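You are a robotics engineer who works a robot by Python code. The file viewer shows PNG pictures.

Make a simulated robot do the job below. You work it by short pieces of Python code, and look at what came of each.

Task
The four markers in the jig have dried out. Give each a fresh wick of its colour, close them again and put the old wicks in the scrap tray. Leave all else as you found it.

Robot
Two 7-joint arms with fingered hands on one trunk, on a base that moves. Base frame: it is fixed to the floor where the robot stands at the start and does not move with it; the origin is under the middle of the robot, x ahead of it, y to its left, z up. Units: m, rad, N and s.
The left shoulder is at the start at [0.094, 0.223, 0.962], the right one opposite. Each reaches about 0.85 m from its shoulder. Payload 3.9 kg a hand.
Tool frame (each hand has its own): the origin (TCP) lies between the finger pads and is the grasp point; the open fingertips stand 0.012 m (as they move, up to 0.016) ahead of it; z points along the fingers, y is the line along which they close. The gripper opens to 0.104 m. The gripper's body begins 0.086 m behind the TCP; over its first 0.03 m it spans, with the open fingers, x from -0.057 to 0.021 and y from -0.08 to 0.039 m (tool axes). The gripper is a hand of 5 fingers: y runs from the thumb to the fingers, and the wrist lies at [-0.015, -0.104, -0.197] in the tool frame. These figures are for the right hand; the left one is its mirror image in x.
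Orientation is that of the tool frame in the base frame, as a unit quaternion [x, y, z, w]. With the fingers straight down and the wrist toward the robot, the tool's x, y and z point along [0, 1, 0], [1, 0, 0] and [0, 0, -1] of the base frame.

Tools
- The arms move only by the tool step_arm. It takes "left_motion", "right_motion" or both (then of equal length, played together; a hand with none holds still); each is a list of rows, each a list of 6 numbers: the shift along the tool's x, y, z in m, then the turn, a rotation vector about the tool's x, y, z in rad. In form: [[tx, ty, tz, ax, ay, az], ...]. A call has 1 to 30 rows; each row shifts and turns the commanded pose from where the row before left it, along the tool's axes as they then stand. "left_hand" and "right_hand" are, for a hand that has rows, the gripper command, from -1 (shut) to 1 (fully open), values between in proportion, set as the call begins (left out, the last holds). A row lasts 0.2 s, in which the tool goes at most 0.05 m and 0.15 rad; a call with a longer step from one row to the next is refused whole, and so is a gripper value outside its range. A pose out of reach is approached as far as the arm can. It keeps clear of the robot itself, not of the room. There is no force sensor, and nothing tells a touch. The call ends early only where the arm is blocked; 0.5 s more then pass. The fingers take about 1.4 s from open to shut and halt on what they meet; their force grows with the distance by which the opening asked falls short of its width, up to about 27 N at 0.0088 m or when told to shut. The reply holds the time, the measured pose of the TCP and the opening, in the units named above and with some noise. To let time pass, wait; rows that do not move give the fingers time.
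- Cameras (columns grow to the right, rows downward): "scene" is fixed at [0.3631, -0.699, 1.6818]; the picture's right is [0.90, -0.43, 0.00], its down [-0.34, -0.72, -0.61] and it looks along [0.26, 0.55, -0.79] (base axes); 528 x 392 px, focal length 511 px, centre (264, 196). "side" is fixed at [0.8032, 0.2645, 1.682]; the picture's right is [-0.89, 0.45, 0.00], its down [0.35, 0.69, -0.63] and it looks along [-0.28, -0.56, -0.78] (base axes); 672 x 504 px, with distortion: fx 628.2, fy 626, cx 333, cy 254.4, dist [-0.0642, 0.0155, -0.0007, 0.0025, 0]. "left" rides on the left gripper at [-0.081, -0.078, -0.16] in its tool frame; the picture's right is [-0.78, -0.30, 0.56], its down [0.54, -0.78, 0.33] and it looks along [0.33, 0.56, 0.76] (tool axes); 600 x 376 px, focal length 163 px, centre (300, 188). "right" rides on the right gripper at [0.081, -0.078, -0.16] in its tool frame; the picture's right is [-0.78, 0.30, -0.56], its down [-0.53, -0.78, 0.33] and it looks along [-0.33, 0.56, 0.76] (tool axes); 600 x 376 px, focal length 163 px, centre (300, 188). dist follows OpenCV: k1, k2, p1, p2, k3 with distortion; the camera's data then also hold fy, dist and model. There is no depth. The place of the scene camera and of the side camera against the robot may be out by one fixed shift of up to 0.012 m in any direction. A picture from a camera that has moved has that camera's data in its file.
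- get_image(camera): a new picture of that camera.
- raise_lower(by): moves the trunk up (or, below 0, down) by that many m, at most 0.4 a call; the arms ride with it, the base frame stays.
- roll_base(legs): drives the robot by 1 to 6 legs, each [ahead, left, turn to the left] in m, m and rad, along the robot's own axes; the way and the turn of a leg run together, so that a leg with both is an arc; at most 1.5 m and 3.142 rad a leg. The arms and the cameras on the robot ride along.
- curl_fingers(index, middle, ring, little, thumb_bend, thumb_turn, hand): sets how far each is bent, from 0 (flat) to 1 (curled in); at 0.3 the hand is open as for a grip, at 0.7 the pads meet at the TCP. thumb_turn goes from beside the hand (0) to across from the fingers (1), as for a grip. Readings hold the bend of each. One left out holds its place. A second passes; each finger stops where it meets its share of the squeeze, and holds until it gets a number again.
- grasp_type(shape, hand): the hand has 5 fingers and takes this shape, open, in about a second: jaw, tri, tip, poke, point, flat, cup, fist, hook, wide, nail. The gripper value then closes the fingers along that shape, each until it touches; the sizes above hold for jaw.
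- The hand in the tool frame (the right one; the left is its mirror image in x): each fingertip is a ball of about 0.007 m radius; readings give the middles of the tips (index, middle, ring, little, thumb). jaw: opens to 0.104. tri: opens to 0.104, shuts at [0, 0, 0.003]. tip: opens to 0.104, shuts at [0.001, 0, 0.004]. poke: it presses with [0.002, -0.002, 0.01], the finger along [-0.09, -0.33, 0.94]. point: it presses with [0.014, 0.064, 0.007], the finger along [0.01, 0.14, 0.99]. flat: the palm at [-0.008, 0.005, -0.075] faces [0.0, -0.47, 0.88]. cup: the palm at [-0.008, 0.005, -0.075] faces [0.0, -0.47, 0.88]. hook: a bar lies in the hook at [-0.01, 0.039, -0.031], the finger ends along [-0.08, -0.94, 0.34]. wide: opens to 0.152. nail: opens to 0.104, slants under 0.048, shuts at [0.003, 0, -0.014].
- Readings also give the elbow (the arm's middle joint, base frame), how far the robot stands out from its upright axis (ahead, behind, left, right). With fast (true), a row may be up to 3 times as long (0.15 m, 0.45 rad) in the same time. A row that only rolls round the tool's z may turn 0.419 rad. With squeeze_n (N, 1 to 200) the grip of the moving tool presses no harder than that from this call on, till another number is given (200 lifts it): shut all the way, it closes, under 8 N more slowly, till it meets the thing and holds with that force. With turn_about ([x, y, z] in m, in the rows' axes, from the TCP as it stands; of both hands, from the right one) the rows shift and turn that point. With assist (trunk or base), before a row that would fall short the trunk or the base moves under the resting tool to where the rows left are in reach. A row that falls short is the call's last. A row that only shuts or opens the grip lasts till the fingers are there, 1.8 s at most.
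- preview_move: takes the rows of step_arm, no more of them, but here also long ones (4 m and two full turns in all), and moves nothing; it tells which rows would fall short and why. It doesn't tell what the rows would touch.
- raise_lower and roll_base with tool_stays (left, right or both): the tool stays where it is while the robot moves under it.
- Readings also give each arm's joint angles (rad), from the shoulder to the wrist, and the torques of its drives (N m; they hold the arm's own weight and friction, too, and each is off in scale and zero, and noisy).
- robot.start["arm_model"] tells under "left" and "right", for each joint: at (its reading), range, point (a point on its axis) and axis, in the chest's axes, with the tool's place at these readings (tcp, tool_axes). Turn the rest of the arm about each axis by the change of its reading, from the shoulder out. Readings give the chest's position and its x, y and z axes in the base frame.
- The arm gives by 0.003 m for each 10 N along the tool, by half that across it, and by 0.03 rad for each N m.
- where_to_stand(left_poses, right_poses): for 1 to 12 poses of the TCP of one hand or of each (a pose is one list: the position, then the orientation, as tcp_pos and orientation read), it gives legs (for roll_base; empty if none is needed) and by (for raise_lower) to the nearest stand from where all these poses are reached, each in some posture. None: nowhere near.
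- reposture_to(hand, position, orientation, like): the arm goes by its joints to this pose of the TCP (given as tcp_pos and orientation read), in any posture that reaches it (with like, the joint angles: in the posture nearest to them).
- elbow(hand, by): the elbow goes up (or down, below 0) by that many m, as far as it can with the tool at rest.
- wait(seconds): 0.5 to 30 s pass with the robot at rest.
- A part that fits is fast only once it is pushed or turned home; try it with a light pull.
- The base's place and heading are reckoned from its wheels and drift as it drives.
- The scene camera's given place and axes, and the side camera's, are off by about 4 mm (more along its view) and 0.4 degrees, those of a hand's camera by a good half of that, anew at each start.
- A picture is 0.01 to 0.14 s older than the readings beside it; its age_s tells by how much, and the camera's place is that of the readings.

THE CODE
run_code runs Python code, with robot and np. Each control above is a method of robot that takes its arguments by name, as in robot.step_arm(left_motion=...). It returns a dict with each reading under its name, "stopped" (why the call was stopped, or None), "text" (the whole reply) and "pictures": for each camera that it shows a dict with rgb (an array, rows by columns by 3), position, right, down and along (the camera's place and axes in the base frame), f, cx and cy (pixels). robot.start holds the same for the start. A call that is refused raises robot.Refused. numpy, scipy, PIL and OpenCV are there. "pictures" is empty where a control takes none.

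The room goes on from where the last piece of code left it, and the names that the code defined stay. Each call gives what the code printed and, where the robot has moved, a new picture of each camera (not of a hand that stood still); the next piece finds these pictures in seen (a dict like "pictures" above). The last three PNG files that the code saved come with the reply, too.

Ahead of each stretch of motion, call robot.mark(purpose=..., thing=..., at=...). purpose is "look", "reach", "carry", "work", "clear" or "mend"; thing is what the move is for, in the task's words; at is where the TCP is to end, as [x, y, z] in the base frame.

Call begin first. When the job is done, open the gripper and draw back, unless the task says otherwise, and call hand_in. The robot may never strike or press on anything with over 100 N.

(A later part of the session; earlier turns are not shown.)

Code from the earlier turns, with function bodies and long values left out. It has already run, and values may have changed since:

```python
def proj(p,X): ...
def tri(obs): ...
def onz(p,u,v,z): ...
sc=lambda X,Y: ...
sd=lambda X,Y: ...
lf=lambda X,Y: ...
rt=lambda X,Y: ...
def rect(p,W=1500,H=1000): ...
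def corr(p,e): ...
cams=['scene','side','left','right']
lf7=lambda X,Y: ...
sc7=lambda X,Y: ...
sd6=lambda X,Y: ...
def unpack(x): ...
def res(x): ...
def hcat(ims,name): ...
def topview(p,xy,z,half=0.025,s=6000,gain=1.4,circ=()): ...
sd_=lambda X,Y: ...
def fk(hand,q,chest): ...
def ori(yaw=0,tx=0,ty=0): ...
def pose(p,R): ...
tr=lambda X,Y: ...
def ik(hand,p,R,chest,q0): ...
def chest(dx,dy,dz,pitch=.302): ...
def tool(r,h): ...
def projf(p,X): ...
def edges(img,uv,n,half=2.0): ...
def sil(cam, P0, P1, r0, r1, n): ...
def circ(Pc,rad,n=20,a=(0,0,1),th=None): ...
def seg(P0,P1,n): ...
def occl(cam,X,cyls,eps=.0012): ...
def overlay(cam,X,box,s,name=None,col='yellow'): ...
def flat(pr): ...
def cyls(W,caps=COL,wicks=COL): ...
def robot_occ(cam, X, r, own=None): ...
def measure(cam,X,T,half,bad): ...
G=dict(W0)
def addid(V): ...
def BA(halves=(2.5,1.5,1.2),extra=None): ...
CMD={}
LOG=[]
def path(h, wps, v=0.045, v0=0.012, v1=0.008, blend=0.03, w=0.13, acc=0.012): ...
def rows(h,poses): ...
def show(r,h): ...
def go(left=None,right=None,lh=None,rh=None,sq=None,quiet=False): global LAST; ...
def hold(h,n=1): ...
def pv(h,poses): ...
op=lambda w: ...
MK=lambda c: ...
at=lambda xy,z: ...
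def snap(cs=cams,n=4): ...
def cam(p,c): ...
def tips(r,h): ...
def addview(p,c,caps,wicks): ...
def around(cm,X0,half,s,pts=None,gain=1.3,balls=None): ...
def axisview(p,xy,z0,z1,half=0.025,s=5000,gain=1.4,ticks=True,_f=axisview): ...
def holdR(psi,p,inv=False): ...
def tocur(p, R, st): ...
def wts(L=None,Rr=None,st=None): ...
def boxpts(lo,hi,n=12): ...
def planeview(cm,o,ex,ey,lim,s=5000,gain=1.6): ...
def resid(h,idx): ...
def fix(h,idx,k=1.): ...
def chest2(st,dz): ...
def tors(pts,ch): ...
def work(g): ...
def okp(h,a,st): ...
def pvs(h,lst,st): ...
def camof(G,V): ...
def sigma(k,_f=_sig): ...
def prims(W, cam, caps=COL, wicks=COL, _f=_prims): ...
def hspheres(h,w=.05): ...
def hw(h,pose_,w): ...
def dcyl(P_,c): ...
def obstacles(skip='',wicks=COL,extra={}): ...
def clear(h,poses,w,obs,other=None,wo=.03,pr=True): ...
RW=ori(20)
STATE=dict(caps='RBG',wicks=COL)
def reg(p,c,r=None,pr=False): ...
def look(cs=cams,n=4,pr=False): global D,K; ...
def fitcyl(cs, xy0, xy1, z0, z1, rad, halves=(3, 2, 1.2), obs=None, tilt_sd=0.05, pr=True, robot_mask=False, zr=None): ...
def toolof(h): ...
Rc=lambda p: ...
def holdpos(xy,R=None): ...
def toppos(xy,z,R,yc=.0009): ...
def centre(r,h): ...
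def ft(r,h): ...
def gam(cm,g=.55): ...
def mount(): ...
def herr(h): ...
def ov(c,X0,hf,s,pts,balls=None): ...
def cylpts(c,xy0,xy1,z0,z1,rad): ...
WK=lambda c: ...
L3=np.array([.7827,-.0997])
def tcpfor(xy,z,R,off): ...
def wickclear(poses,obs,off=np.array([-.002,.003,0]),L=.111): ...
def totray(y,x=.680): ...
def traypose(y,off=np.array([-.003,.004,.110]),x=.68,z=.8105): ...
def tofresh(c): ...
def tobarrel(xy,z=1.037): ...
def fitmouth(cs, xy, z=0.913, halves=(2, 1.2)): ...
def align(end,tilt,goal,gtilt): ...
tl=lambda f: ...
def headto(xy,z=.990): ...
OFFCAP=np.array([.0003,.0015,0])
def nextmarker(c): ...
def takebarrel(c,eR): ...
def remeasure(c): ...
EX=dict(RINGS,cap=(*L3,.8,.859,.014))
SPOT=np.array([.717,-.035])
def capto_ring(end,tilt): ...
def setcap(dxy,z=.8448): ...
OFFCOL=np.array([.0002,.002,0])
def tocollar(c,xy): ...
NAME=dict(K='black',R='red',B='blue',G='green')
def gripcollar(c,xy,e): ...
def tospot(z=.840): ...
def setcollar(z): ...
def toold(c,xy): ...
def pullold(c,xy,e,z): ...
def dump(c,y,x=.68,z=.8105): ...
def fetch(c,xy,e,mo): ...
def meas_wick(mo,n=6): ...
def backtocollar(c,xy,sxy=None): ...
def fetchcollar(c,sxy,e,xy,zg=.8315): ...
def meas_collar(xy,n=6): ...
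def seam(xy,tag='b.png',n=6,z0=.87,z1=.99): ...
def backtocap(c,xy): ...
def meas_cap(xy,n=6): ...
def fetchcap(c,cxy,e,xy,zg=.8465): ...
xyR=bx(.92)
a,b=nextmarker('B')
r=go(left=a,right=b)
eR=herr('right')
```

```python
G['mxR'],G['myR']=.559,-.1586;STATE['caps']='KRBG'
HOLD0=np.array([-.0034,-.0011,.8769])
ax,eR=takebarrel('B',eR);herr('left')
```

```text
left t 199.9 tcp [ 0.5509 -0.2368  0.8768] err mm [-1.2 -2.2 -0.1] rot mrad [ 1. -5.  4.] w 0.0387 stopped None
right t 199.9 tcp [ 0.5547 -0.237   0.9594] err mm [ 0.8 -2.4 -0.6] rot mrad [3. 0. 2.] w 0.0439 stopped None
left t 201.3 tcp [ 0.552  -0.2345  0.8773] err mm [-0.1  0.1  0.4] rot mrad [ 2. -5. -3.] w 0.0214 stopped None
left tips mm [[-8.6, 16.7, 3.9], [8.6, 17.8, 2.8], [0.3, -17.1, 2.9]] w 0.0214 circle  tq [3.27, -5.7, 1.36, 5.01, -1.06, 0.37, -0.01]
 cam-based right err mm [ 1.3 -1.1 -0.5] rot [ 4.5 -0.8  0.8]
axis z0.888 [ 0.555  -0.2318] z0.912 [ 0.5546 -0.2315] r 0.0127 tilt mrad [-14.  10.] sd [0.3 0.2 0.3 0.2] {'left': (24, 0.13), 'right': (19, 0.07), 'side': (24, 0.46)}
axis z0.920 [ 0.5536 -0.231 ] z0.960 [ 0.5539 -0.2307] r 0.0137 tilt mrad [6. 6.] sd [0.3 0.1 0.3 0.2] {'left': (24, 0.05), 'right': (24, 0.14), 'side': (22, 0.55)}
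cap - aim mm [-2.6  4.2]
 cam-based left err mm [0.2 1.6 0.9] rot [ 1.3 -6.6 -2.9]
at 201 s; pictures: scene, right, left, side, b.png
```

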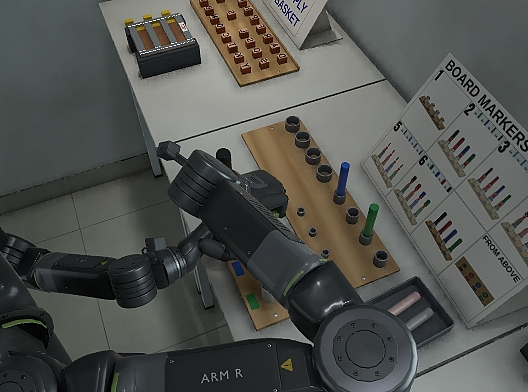

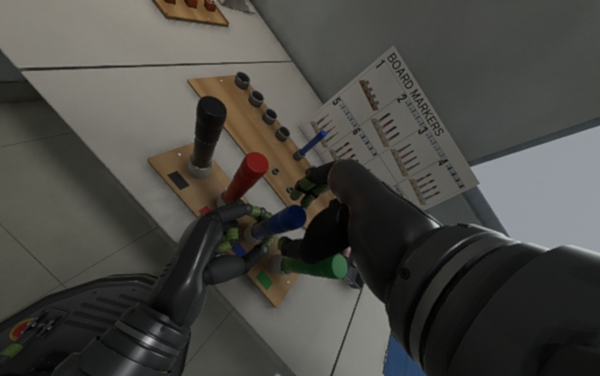

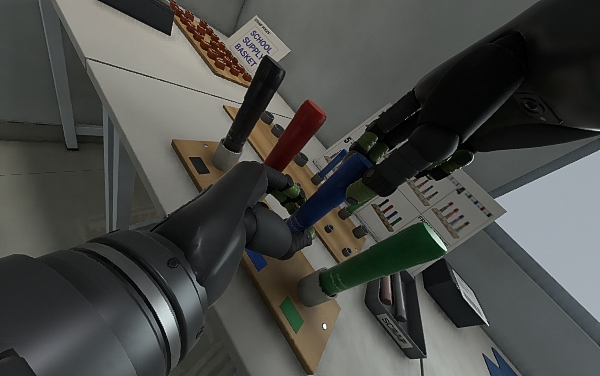

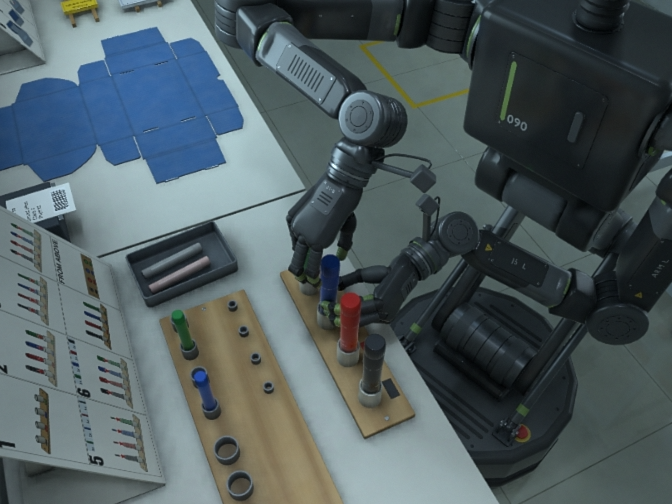

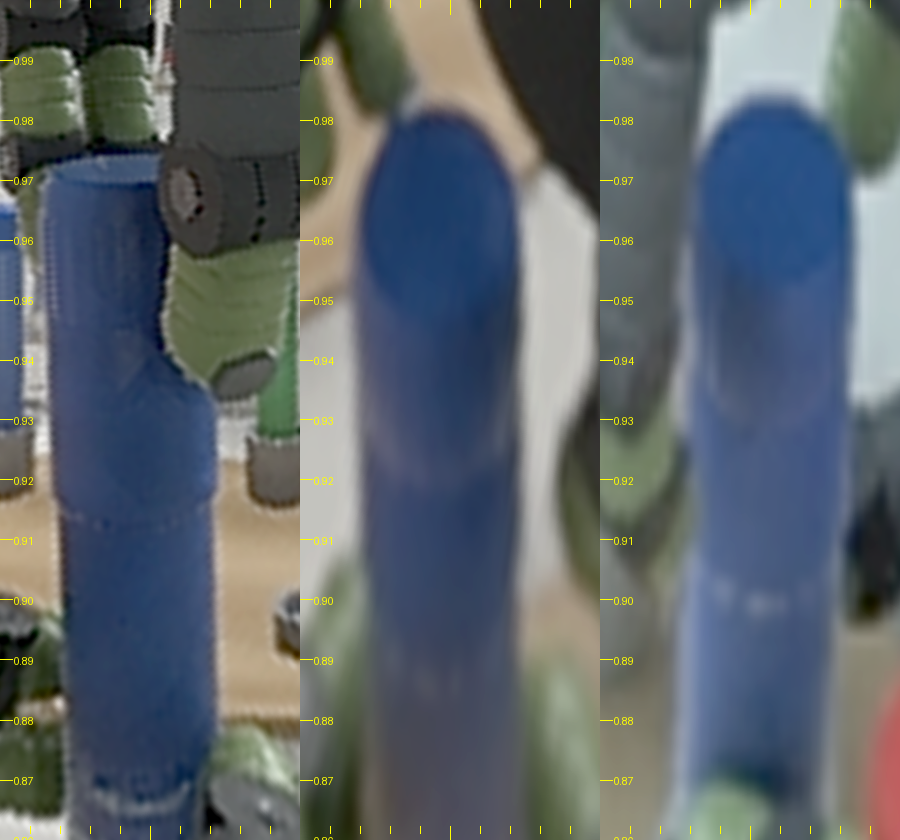

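```python
r=go(left=path('left',[(CMD['left'][0]+[.0003,-.0014,0],None)],v=.003),right=path('right',[(CMD['right'][0]+[-.0014,.0015,0],None)],v=.003))
ax,eR=remeasure('B');herr('left')
```

```text
left t 202.0 tcp [ 0.5531 -0.2351  0.8771] err mm [0.7 0.9 0.2] rot mrad [ 3. -2. -3.] w 0.0212 stopped None
right t 202.0 tcp [ 0.5538 -0.2337  0.9597] err mm [ 1.3 -0.6 -0.3] rot mrad [3. 0. 2.] w 0.0439 stopped None
 cam-based right err mm [ 1.6 -0.6 -0.7] rot [ 5.3 -0.9  0.9]
axis z0.920 [ 0.5544 -0.2329] z0.960 [ 0.5542 -0.2327] r 0.0136 tilt mrad [-4.  6.] sd [0.3 0.1 0.3 0.2] {'left': (24, 0.13), 'right': (24, 0.14), 'side': (16, 0.25)}
cap - aim mm [-1.2  0.3]
 cam-based left err mm [ 0.6  2.  -0. ] rot [ 1.4 -5.2 -1.2]
at 202 s; pictures: scene, side
```

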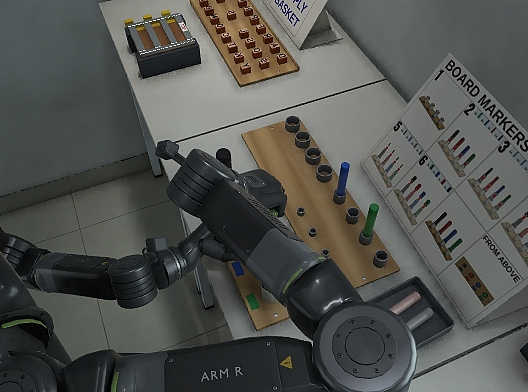

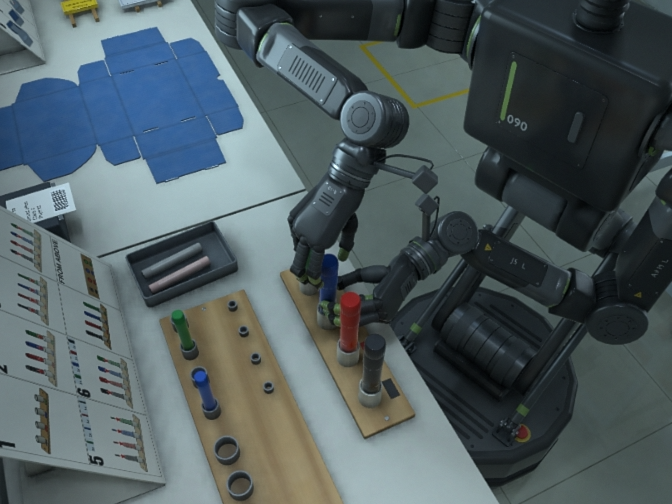

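```python
r=go(right=path('right',[(CMD['right'][0]+[-.0009,.0002,0],None)],v=.003),rh=op(.018));ft(r,'right')
robot.mark(purpose="work",thing="cap of the blue marker",at=at(CMD['right'][0],1.024).tolist())
r=go(right=path('right',[(at(CMD['right'][0],.974),None)],v=.004,v0=.002,v1=.004,acc=.002));ft(r,'right')
xyB=ax(.92)
e=seam(xyB,n=3,z0=.87,z1=1.0);herr('left')
```

```text
right t 203.4 tcp [ 0.5528 -0.2344  0.9602] err mm [ 1.2 -1.5  0.2] rot mrad [ 2. -1.  2.] w 0.0201 stopped None
right tips mm [[9.7, 16.0, 3.8], [-9.7, 17.0, 3.0], [-0.3, -17.6, 3.0]] w 0.0201 circle (array([-0.8,  0.8]), 18.4) tq [14.58, -1.49, 6.15, 0.34, -1.22, -0.12, 0.03]
right t 204.7 tcp [ 0.5519 -0.2338  0.9752] err mm [ 0.3 -0.9  1.2] rot mrad [ 5. -3.  1.] w 0.0206 stopped None
right tips mm [[9.7, 16.0, 3.8], [-8.5, 17.8, 3.8], [0.1, -18.4, 2.8]] w 0.0206 circle (array([-1. ,  0.5]), 18.9) tq [13.8, -0.86, 5.79, 0.21, -1.07, -0.07, 0.03]
 cam-based right err mm [ 1.  -0.7  0.7] rot [ 5.  -0.3  1.3]
 cam-based left err mm [-0.   1.8  0.5] rot [ 1.7 -4.1 -3. ]
at 205 s; pictures: scene, right, side, b.png
```

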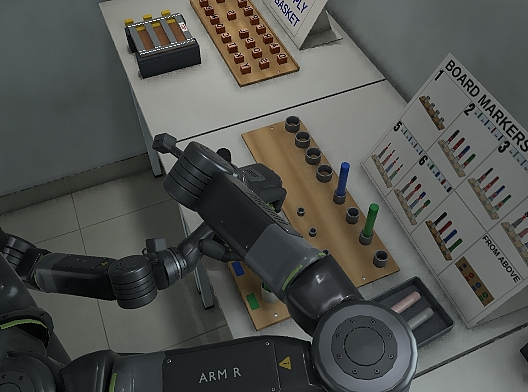

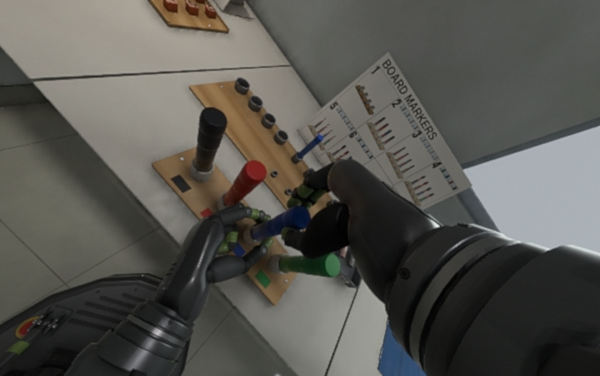

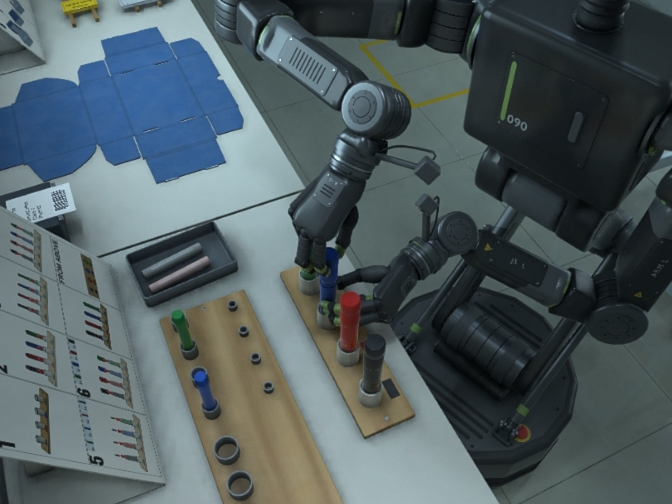

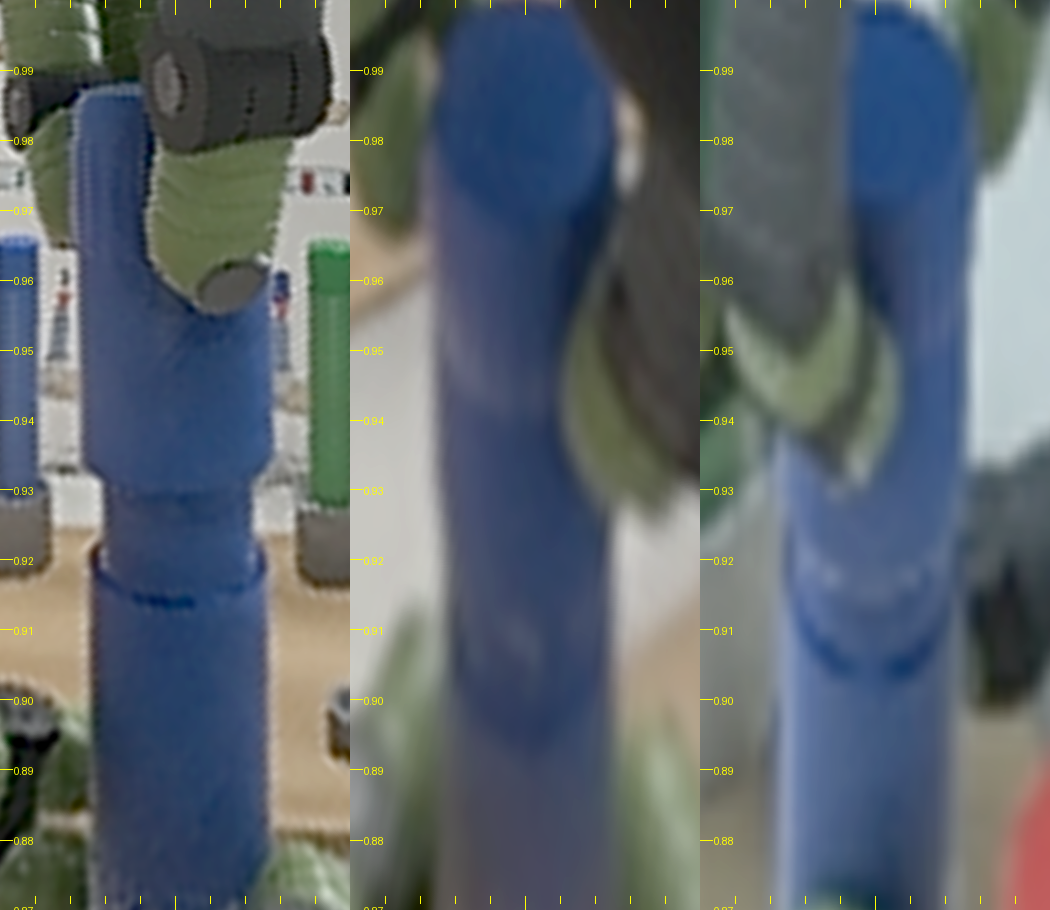

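```python
def capcarry(c,xy):
    zt=toolof('right')[0][2];zb=zt-.042
    cx=fitcyl(['left','right','side'],xy,xy,zb+.002,zb+.042,.0137,tilt_sd=.02,zr={'left':(zb+.002,zb+.018),'side':(zb+.004,zb+.04),'right':(zb+.008,zb+.04)})
    P_,_=toolof('right');end=at(cx(zb),zb)-(P_-CMD['right'][0])
    pa,Ra=align(end,tl(cx)*.5,at(L3-[.0012,-.0005],.835),np.zeros(2));p0=CMD['right'][0]
    pl=path('right',[(at(p0,1.032),None),(np.array([.64,p0[1]+.05,1.03]),Ra),(at(pa,.96),Ra),(pa,Ra)],blend=.022,v0=.006,acc=.008)
    OB=obstacles(c,wicks=STATE['wicks'],extra=dict(old=(*xy,.8,.965,.004)))
    clear('right',pl,.025,OB);wickclear(pl,OB,off=OFFCAP,L=.043)
    robot.mark(purpose="carry",thing="cap of the %s marker, to its ring"%NAME[c],at=at(pa,.845).tolist())
    r=go(right=pl);ft(r,'right')
    look(n=6);e=herr('right')
    cx=fitcyl(['right','side','scene'],L3,L3,.838,.870,.0137,tilt_sd=.02,robot_mask=True)
    print('off mm',np.round((cx(.836)-L3)*1e3,1),'tool says',toolof('right')[0]+toolof('right')[1]@(OFFCAP+[0,0,.042]))
    hcat([axisview(gam(K[k]),L3,.79,.90,half=.025,s=7000,gain=1.1) for k in('side','right','scene')],'a.png')
    return cx,e
cx,eR=capcarry('B',xyB)
```

```text
axis z0.935 [ 0.5542 -0.2332] z0.975 [ 0.5538 -0.2329] r 0.0135 tilt mrad [-9.  8.] sd [0.4 0.1 0.4 0.3] {'left': (24, 0.15), 'right': (16, 0.21), 'side': (15, 0.17)}
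right 14 rows; clearance mm [('old', 13, 0), ('wickB', 19, 13), ('markerR', 40, 0), ('markerG', 45, 0)]
  wick clearance [('old', -10, 0), ('markerR', 46, 3), ('wickB', 49, 8)]
right t 208.9 tcp [ 0.7794 -0.1008  0.877 ] err mm [-0.7 -1.  -0. ] rot mrad [ 3. -2.  2.] w 0.0201 stopped None
right tips mm [[7.9, 16.1, 4.3], [-8.7, 16.6, 3.6], [0.1, -18.4, 2.8]] w 0.0201 circle (array([-0.9, -0. ]), 18.4) tq [21.03, -0.38, 4.93, 0.78, -0.82, -0.4, 0.06]
 cam-based right err mm [ 0.1 -0.4 -0.1] rot [ 4.  -1.6  1.1]
axis z0.838 [ 0.7818 -0.0999] z0.870 [ 0.7817 -0.0999] r 0.0137 tilt mrad [-2.  1.] sd [0.5 0.5 0.5 0.7] {'right': (6, 0.13), 'side': (9, 0.09), 'scene': (0, None)}
off mm [-0.9 -0.2] tool says [ 0.7814 -0.0991  0.8349]
at 209 s; pictures: scene, right, side, a.png
```

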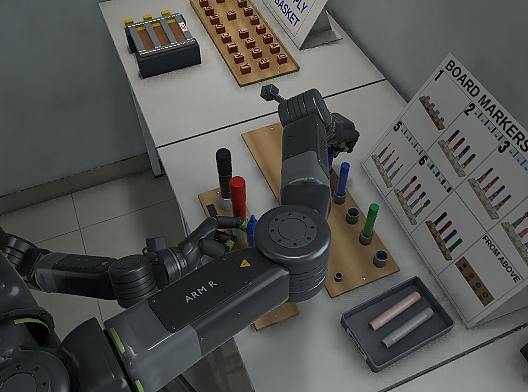

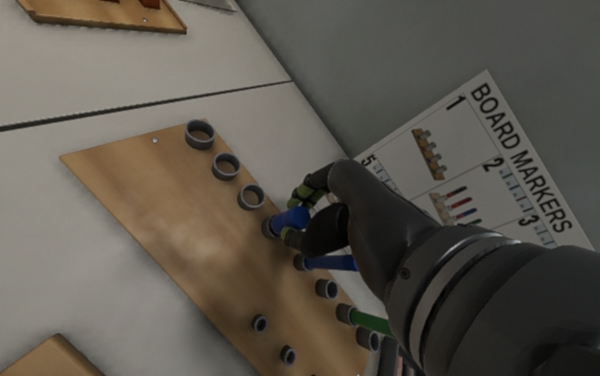

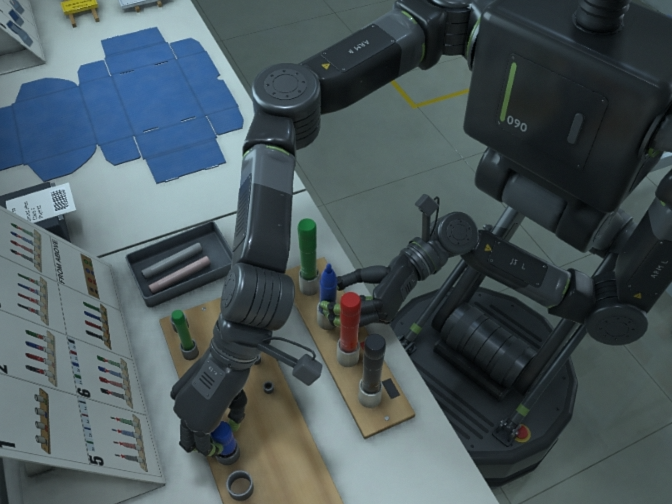

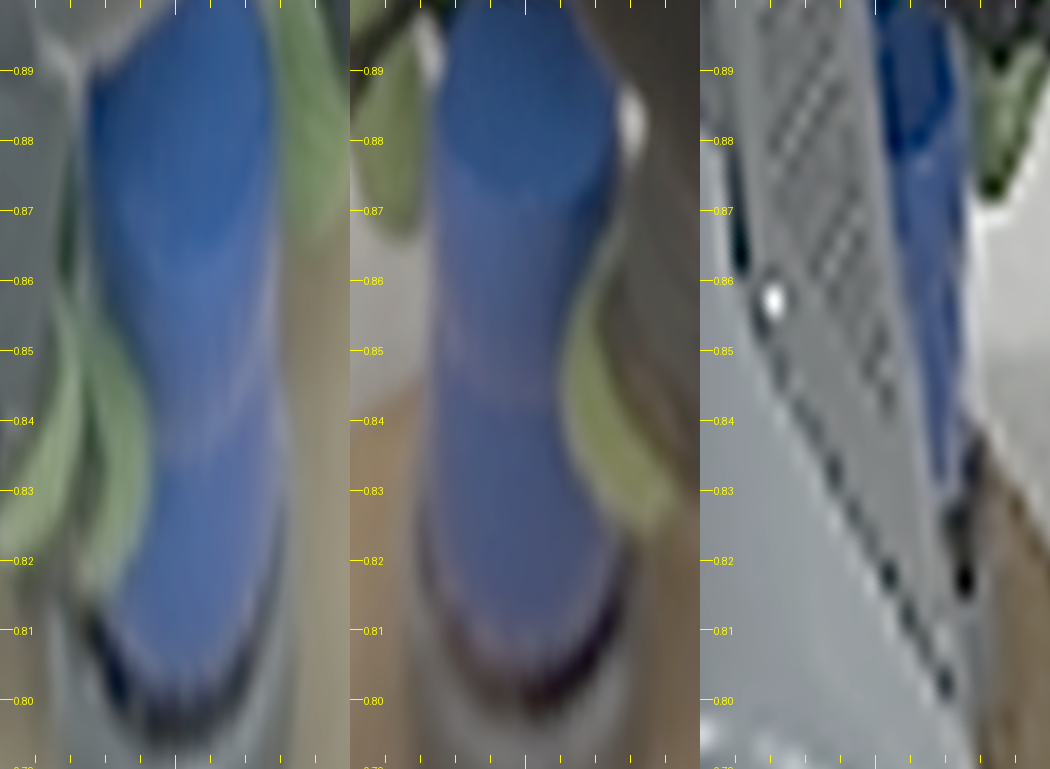

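```python
setcap(np.array([.0007,.0001]),z=.8456)
cx,bx,eR=tocollar('B',xyB)
```

```text
right t 210.4 tcp [ 0.7812 -0.0999  0.846 ] err mm [ 0.4 -0.2  0.4] rot mrad [ 4. -0.  2.] w 0.0205 stopped None
right tips mm [[8.7, 15.5, 3.4], [-7.6, 17.5, 3.8], [0.1, -18.4, 2.8]] w 0.0205 circle (array([-1.5,  0. ]), 18.5) tq [20.62, -1.47, 4.84, 0.54, -0.76, -0.64, 0.02]
right t 212.3 tcp [ 0.7814 -0.0997  0.8459] err mm [0.6 0.  0.3] rot mrad [ 3. -2.  2.] w 0.0399 stopped None
right 11 rows; clearance mm [('markerB', 8, 10), ('wickB', 17, 0), ('markerR', 40, 10), ('table', 43, 0)]
right t 215.8 tcp [ 0.5535 -0.2327  0.9849] err mm [ 0.9  1.1 -0.1] rot mrad [ 3.  0. -1.] w 0.0399 stopped None
 cam-based right err mm [ 0.9 -0.  -0.5] rot [3.8 1.  0.4]
axis z0.921 [ 0.5528 -0.2334] z0.934 [ 0.5528 -0.2334] r 0.0110 tilt mrad [ 2. -2.] sd [0.2 0.2 0.2 0.1] {'left': (21, 0.19), 'right': (24, 0.48), 'side': (19, 0.23)}
axis z0.888 [ 0.5539 -0.2337] z0.915 [ 0.5535 -0.2335] r 0.0126 tilt mrad [-17.   6.] sd [0.3 0.2 0.3 0.2] {'left': (24, 0.14), 'right': (20, 0.12), 'side': (22, 0.48)}
at 216 s; pictures: scene, right, side, b.png
```

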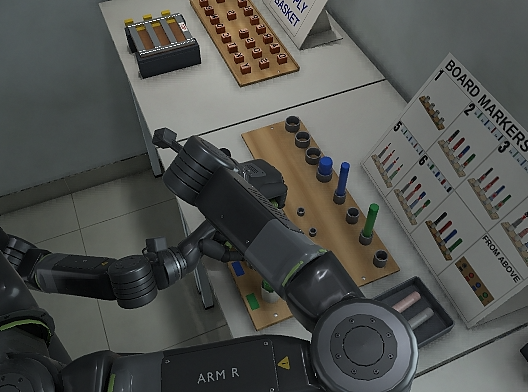

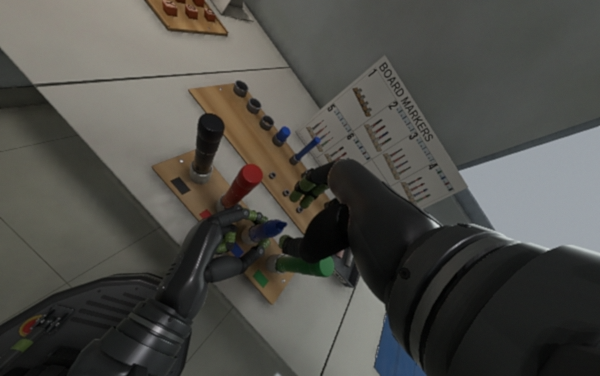

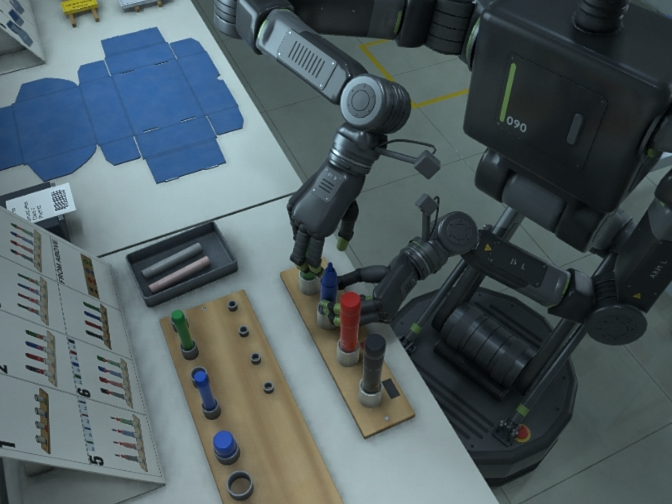

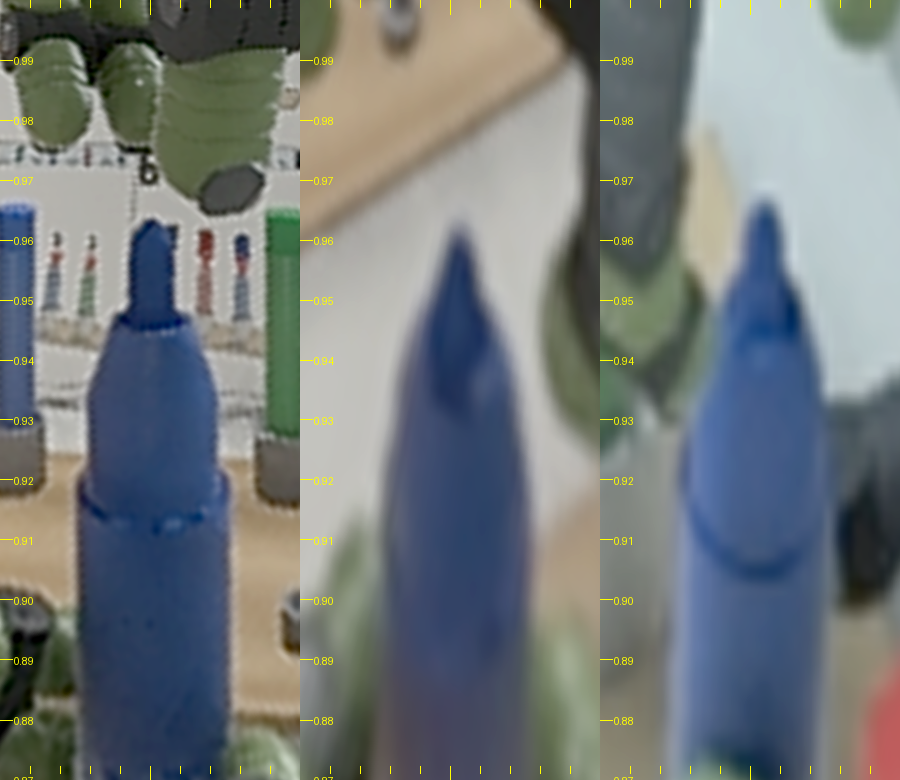

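```python
xyB=np.array([.5530,-.2334])
gripcollar('B',xyB,eR)
r=go(left=hold('left'),right=hold('right'),lh=op(.0145),rh=op(.005));ft(r,'left');ft(r,'right')
r=go(right=path('right',[(at(CMD['right'][0],.9455),None)],v=.004,v0=.002,v1=.003,acc=.002));ft(r,'right')
e=seam(xyB,n=3,z0=.87,z1=1.0);herr('left')
```

```text
right t 217.1 tcp [ 0.5514 -0.233   0.929 ] err mm [ 1.1  1.2 -0.5] rot mrad [ 4. -1. -1.] w 0.0399 stopped None
right t 218.3 tcp [ 0.5512 -0.2334  0.9293] err mm [ 0.9  0.8 -0.2] rot mrad [ 4. -1. -1.] w 0.0195 stopped None
right tips mm [[8.0, 15.8, 4.2], [-9.2, 15.4, 2.0], [-0.1, -16.3, 2.5]] w 0.0195 circle (array([-0.3,  0.8]), 17.1) tq [13.81, -0.81, 5.58, 0.77, -1.17, -0.09, 0.04]
left t 219.0 tcp [ 0.5536 -0.2348  0.8759] err mm [ 1.2  1.2 -1. ] rot mrad [ 1. -2. -2.] w 0.0195 stopped None
right t 219.0 tcp [ 0.5514 -0.2334  0.9295] err mm [1.1 0.8 0. ] rot mrad [ 6. -2.  1.] w 0.0194 stopped None
left tips mm [[-8.2, 15.6, 4.4], [7.9, 16.8, 2.7], [0.4, -17.9, 3.4]] w 0.0195 circle  tq [4.25, -5.86, 0.91, 5.02, -0.96, 0.77, -0.02]
right tips mm [[8.5, 15.4, 2.9], [-9.1, 15.4, 4.1], [-0.4, -16.6, 1.9]] w 0.0194 circle (array([-0.3,  0.6]), 17.2) tq [13.24, -1.68, 5.31, 0.9, -0.79, -0.12, 0.03]
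right t 220.6 tcp [ 0.5512 -0.2338  0.9417] err mm [ 0.9  0.4 -3.8] rot mrad [ 3.  0. -1.] w 0.0151 stopped None
right tips mm [[9.4, 14.0, 3.1], [-9.0, 14.6, 3.5], [1.3, -14.1, 2.1]] w 0.0151 circle (array([-0.2,  1.6]), 15.7) tq [17.97, -1.39, 8.7, 0.37, -2.65, -0.25, 0.12]
 cam-based right err mm [ 0.6  0.3 -3.9] rot [3.5 1.2 0.1]
 cam-based left err mm [0.9 2.  3.2] rot [  1.5 -13.2  -2.3]
at 221 s; pictures: scene, right, left, side, b.png
```

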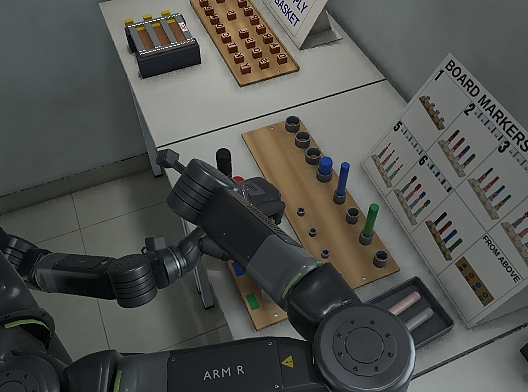

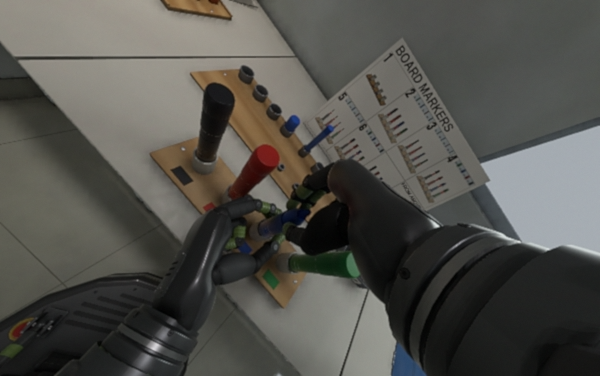

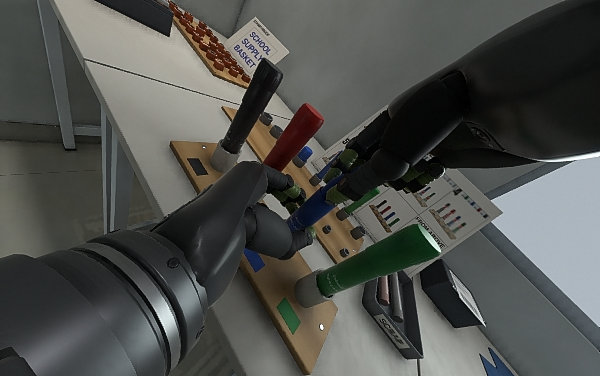

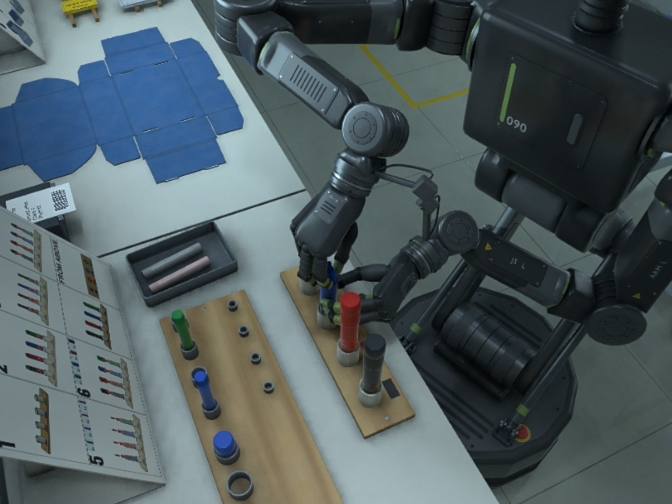

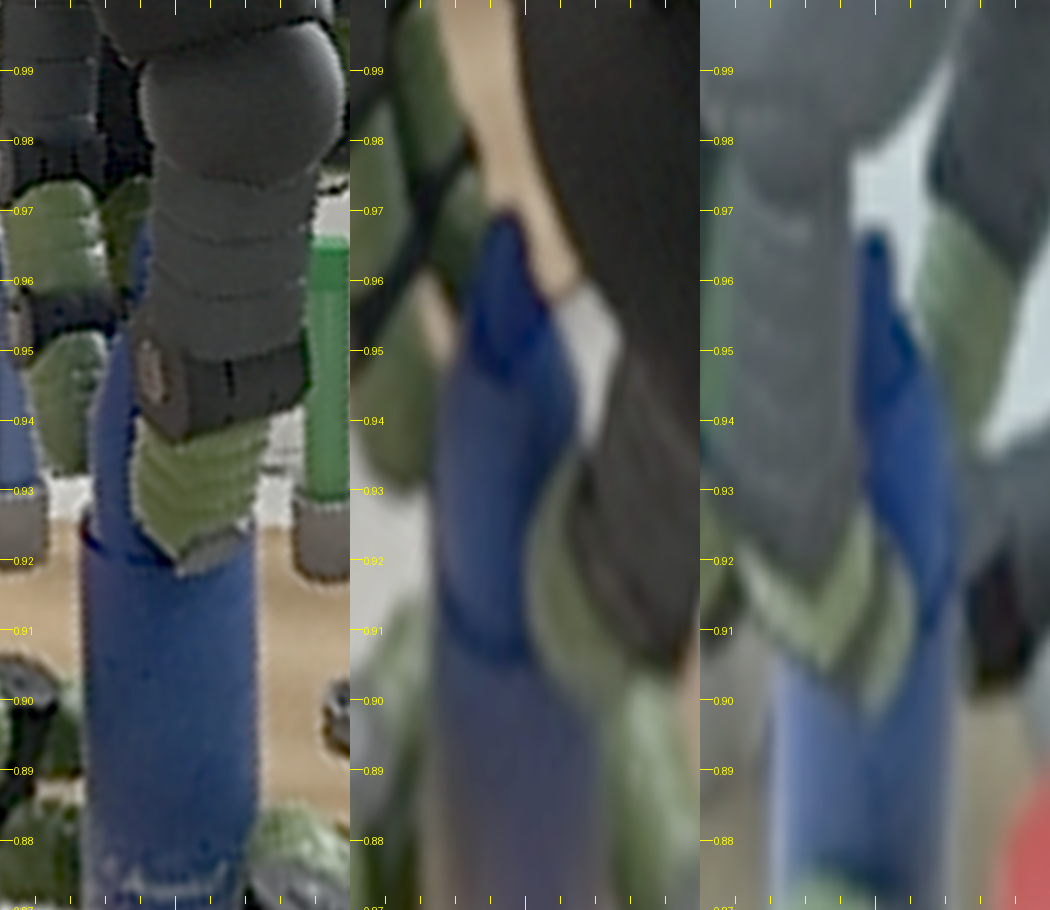

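```python
for i,(cm,r_) in enumerate(LOG):
    t=r_.get('time',r_.get('t'))
    if t is None: print(r_.keys());break
    if 120<t<146 or t>216:
        print(i,round(t,1),'R cmd',cm['right'][0].round(4),'meas z',round(r_['right_tcp_pos'][2],4),'w',r_['right_width'],(np.array(r_['right_fingertips'])[[0,1,4],1]*1e3).round(1),'tq',r_['right_joint torques'][0],r_['right_joint torques'][2],r_['right_joint torques'][4],'| L cmd',cm['left'][0].round(4),round(r_['left_tcp_pos'][2],4),r_['left_width'])
```

```text
61 121.6 R cmd [ 0.5545 -0.1574  0.985 ] meas z 0.986 w 0.0414 [ 26.4  26.8 -28.4] tq 15.31 6.24 -0.97 | L cmd [ 0.5537 -0.1597  0.8769] 0.8768 0.0224
62 122.9 R cmd [ 0.5543 -0.1578  0.9295] meas z 0.9289 w 0.0414 [ 26.4  26.8 -28.4] tq 15.76 6.15 -1.16 | L cmd [ 0.5537 -0.1597  0.8769] 0.8768 0.022
63 124.0 R cmd [ 0.5543 -0.1578  0.9295] meas z 0.9307 w 0.0203 [ 14.1  15.7 -17.3] tq 15.11 5.73 -0.86 | L cmd [ 0.5537 -0.1597  0.8769] 0.8767 0.0217
64 125.4 R cmd [ 0.5542 -0.1576  0.9435] meas z 0.9396 w 0.012 [ 12.9  13.5 -15.9] tq 19.2 9.01 -1.94 | L cmd [ 0.5537 -0.1597  0.8769] 0.8812 0.0216
65 126.9 R cmd [ 0.5542 -0.1576  0.9535] meas z 0.9524 w 0.012 [ 12.3  14.4 -14.6] tq 15.62 6.04 -1.15 | L cmd [ 0.5537 -0.1597  0.8769] 0.8768 0.0197
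66 130.5 R cmd [ 0.7152 -0.0359  0.84  ] meas z 0.8411 w 0.014 [ 12.7  13.1 -14.5] tq 20.2 5.02 -0.86 | L cmd [ 0.5537 -0.1597  0.8769] 0.8768 0.0202
67 131.6 R cmd [ 0.7152 -0.0359  0.8318] meas z 0.8334 w 0.0129 [ 12.1  13.5 -16.9] tq 17.68 4.34 -0.34 | L cmd [ 0.5537 -0.1597  0.8769] 0.8768 0.0201
68 133.4 R cmd [ 0.7152 -0.0359  0.8318] meas z 0.8328 w 0.0336 [ 24.6  23.9 -25.8] tq 20.04 4.97 -0.84 | L cmd [ 0.5537 -0.1597  0.8769] 0.8769 0.0199
69 136.0 R cmd [ 0.5522 -0.1582  0.948 ] meas z 0.9469 w 0.0336 [ 25.6  23.9 -25.8] tq 15.28 6.09 -1.0 | L cmd [ 0.5537 -0.1597  0.8769] 0.8769 0.0212
70 137.0 R cmd [ 0.5521 -0.1586  0.9265] meas z 0.9253 w 0.0336 [ 25.6  23.9 -25.8] tq 15.36 6.08 -1.19 | L cmd [ 0.5537 -0.1597  0.8769] 0.8769 0.0212
71 138.9 R cmd [ 0.5521 -0.1586  0.9265] meas z 0.9264 w 0.013 [ 11.1  13.6 -12.2] tq 15.06 6.04 -0.62 | L cmd [ 0.5537 -0.1597  0.8769] 0.8769 0.021
72 141.3 R cmd [ 0.5521 -0.1586  1.045 ] meas z 1.044 w 0.0117 [ 11.1  12.3 -12.1] tq 15.68 6.21 -1.01 | L cmd [ 0.5537 -0.1597  0.8769] 0.8769 0.0215
73 145.4 R cmd [ 0.7483 -0.4442  0.8966] meas z 0.8952 w 0.0111 [ 12.7  12.3 -13. ] tq 18.62 4.75 0.03 | L cmd [ 0.5537 -0.1597  0.8769] 0.8774 0.0215
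114 217.1 R cmd [ 0.5503 -0.2342  0.9295] meas z 0.929 w 0.0399 [ 26.7  27.6 -28.3] tq 13.6 5.62 -1.21 | L cmd [ 0.5524 -0.236   0.8769] 0.8759 0.022
115 218.3 R cmd [ 0.5503 -0.2342  0.9295] meas z 0.9293 w 0.0195 [ 15.8  15.4 -16.3] tq 13.81 5.58 -1.17 | L cmd [ 0.5524 -0.236   0.8769] 0.8757 0.0224
116 219.0 R cmd [ 0.5503 -0.2342  0.9295] meas z 0.9295 w 0.0194 [ 15.4  15.4 -16.6] tq 13.24 5.31 -0.79 | L cmd [ 0.5524 -0.236   0.8769] 0.8759 0.0195
117 220.6 R cmd [ 0.5503 -0.2342  0.9455] meas z 0.9417 w 0.0151 [ 14.   14.6 -14.1] tq 17.97 8.7 -2.65 | L cmd [ 0.5524 -0.236   0.8769] 0.881 0.0204
at 221 s; pictures: none, as the robot has not moved
```

```python
r=go(right=[(at(CMD['right'][0],.9525),CMD['right'][1])]);ft(r,'right')
e=seam(xyB,n=3,z0=.87,z1=1.0);herr('left')
```

```text
right t 222.1 tcp [ 0.5508 -0.2343  0.9508] err mm [ 0.5 -0.1 -1.7] rot mrad [ 3.  0. -1.] w 0.0137 stopped None
right tips mm [[9.1, 13.0, 2.9], [-9.0, 14.6, 3.5], [1.0, -13.2, 1.9]] w 0.0137 circle (array([-1. ,  1.8]), 15.1) tq [13.47, -0.69, 5.55, 0.63, -1.25, -0.07, 0.06]
 cam-based right err mm [ 0.2 -0.6 -0.8] rot [4.1 0.1 0.4]
 cam-based left err mm [ 1.   1.4 -1.2] rot [ 1.9 -3.4 -1.3]
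at 222 s; pictures: scene, right, left, side, b.png
```

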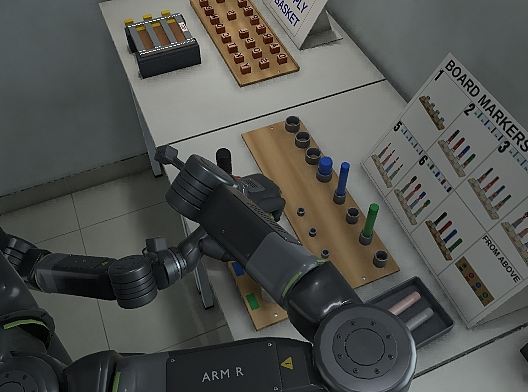

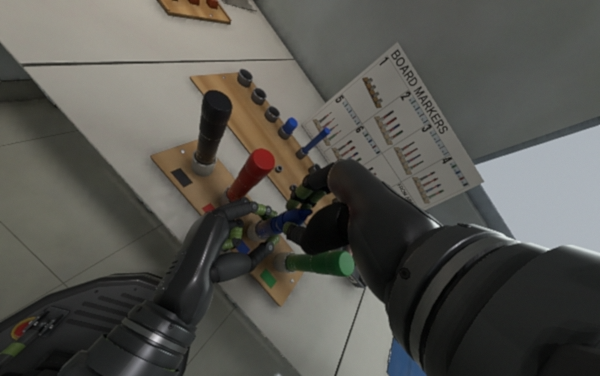

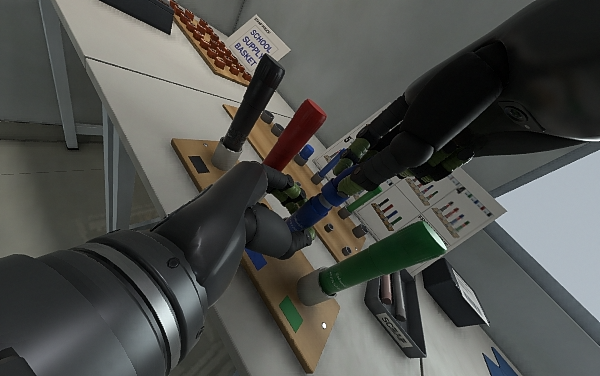

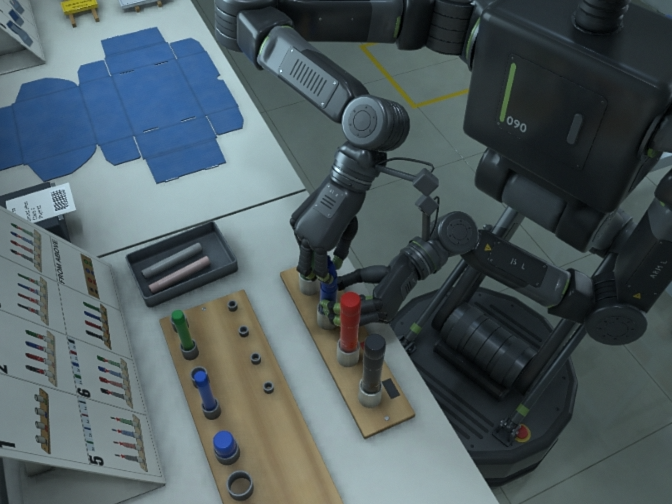

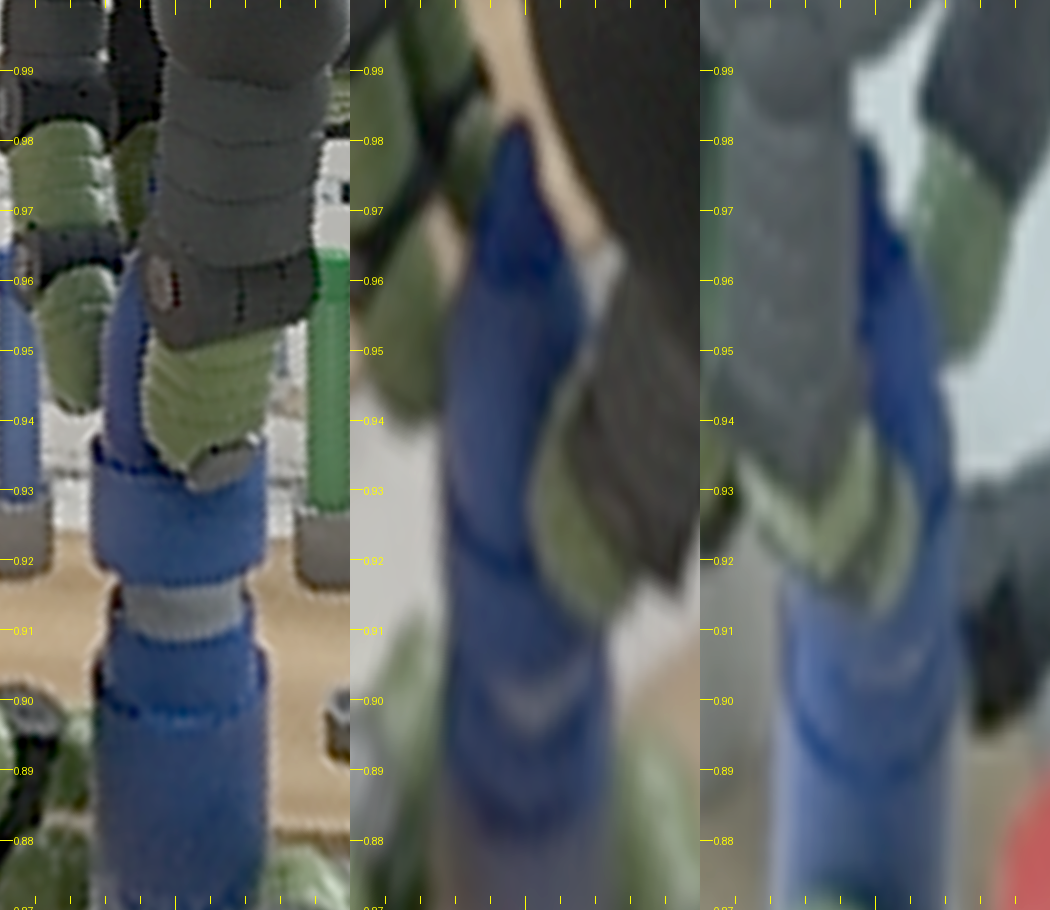

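```python
pl=tospot(z=.8435)
OB=obstacles('B',wicks=STATE['wicks'],extra=dict(EX,old=(*xyB,.8,.928,.0085)))
clear('right',pl,.015,OB);wickclear(pl,OB,off=OFFCOL,L=.033)
robot.mark(purpose="carry",thing="collar of the blue marker, to the board",at=tcpfor(SPOT,.835,RW,OFFCOL).tolist())
r=go(left=hold('left'),right=pl,lh=op(.018),rh=op(.0095));ft(r,'right');ft(r,'left')
look(n=4);herr('right')
hcat([axisview(gam(K[k]),SPOT,.785,.885,half=.025,s=7000,gain=1.1) for k in('side','right','left')],'a.png')
```

```text
right 12 rows; clearance mm [('table', 24, 11), ('L2', 27, 11), ('old', 27, 0), ('markerK', 27, 11)]
  wick clearance [('old', 3, 0), ('L2', 42, 11), ('markerR', 50, 1)]
left t 225.7 tcp [ 0.553  -0.2338  0.8771] err mm [0.6 2.2 0.2] rot mrad [ 0. -4. -4.] w 0.0209 stopped None
right t 225.7 tcp [ 0.7155 -0.0363  0.846 ] err mm [ 0.3 -0.4  2.5] rot mrad [ 3.  0. -1.] w 0.0146 stopped None
right tips mm [[7.7, 12.6, 2.9], [-9.0, 14.6, 3.5], [-0.5, -13.9, 2.9]] w 0.0146 circle (array([-2.1,  1.1]), 15.1) tq [20.05, -1.01, 5.14, 0.74, -0.77, -0.31, -0.05]
left tips mm [[-9.2, 16.3, 4.2], [9.2, 18.3, 3.3], [-0.7, -18.4, 3.2]] w 0.0209 circle  tq [4.29, -4.92, 1.29, 5.16, -1.05, 0.5, -0.02]
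 cam-based right err mm [1.2 0.2 0.4] rot [3.2 0.4 0.4]
at 226 s; pictures: scene, right, side, a.png
```

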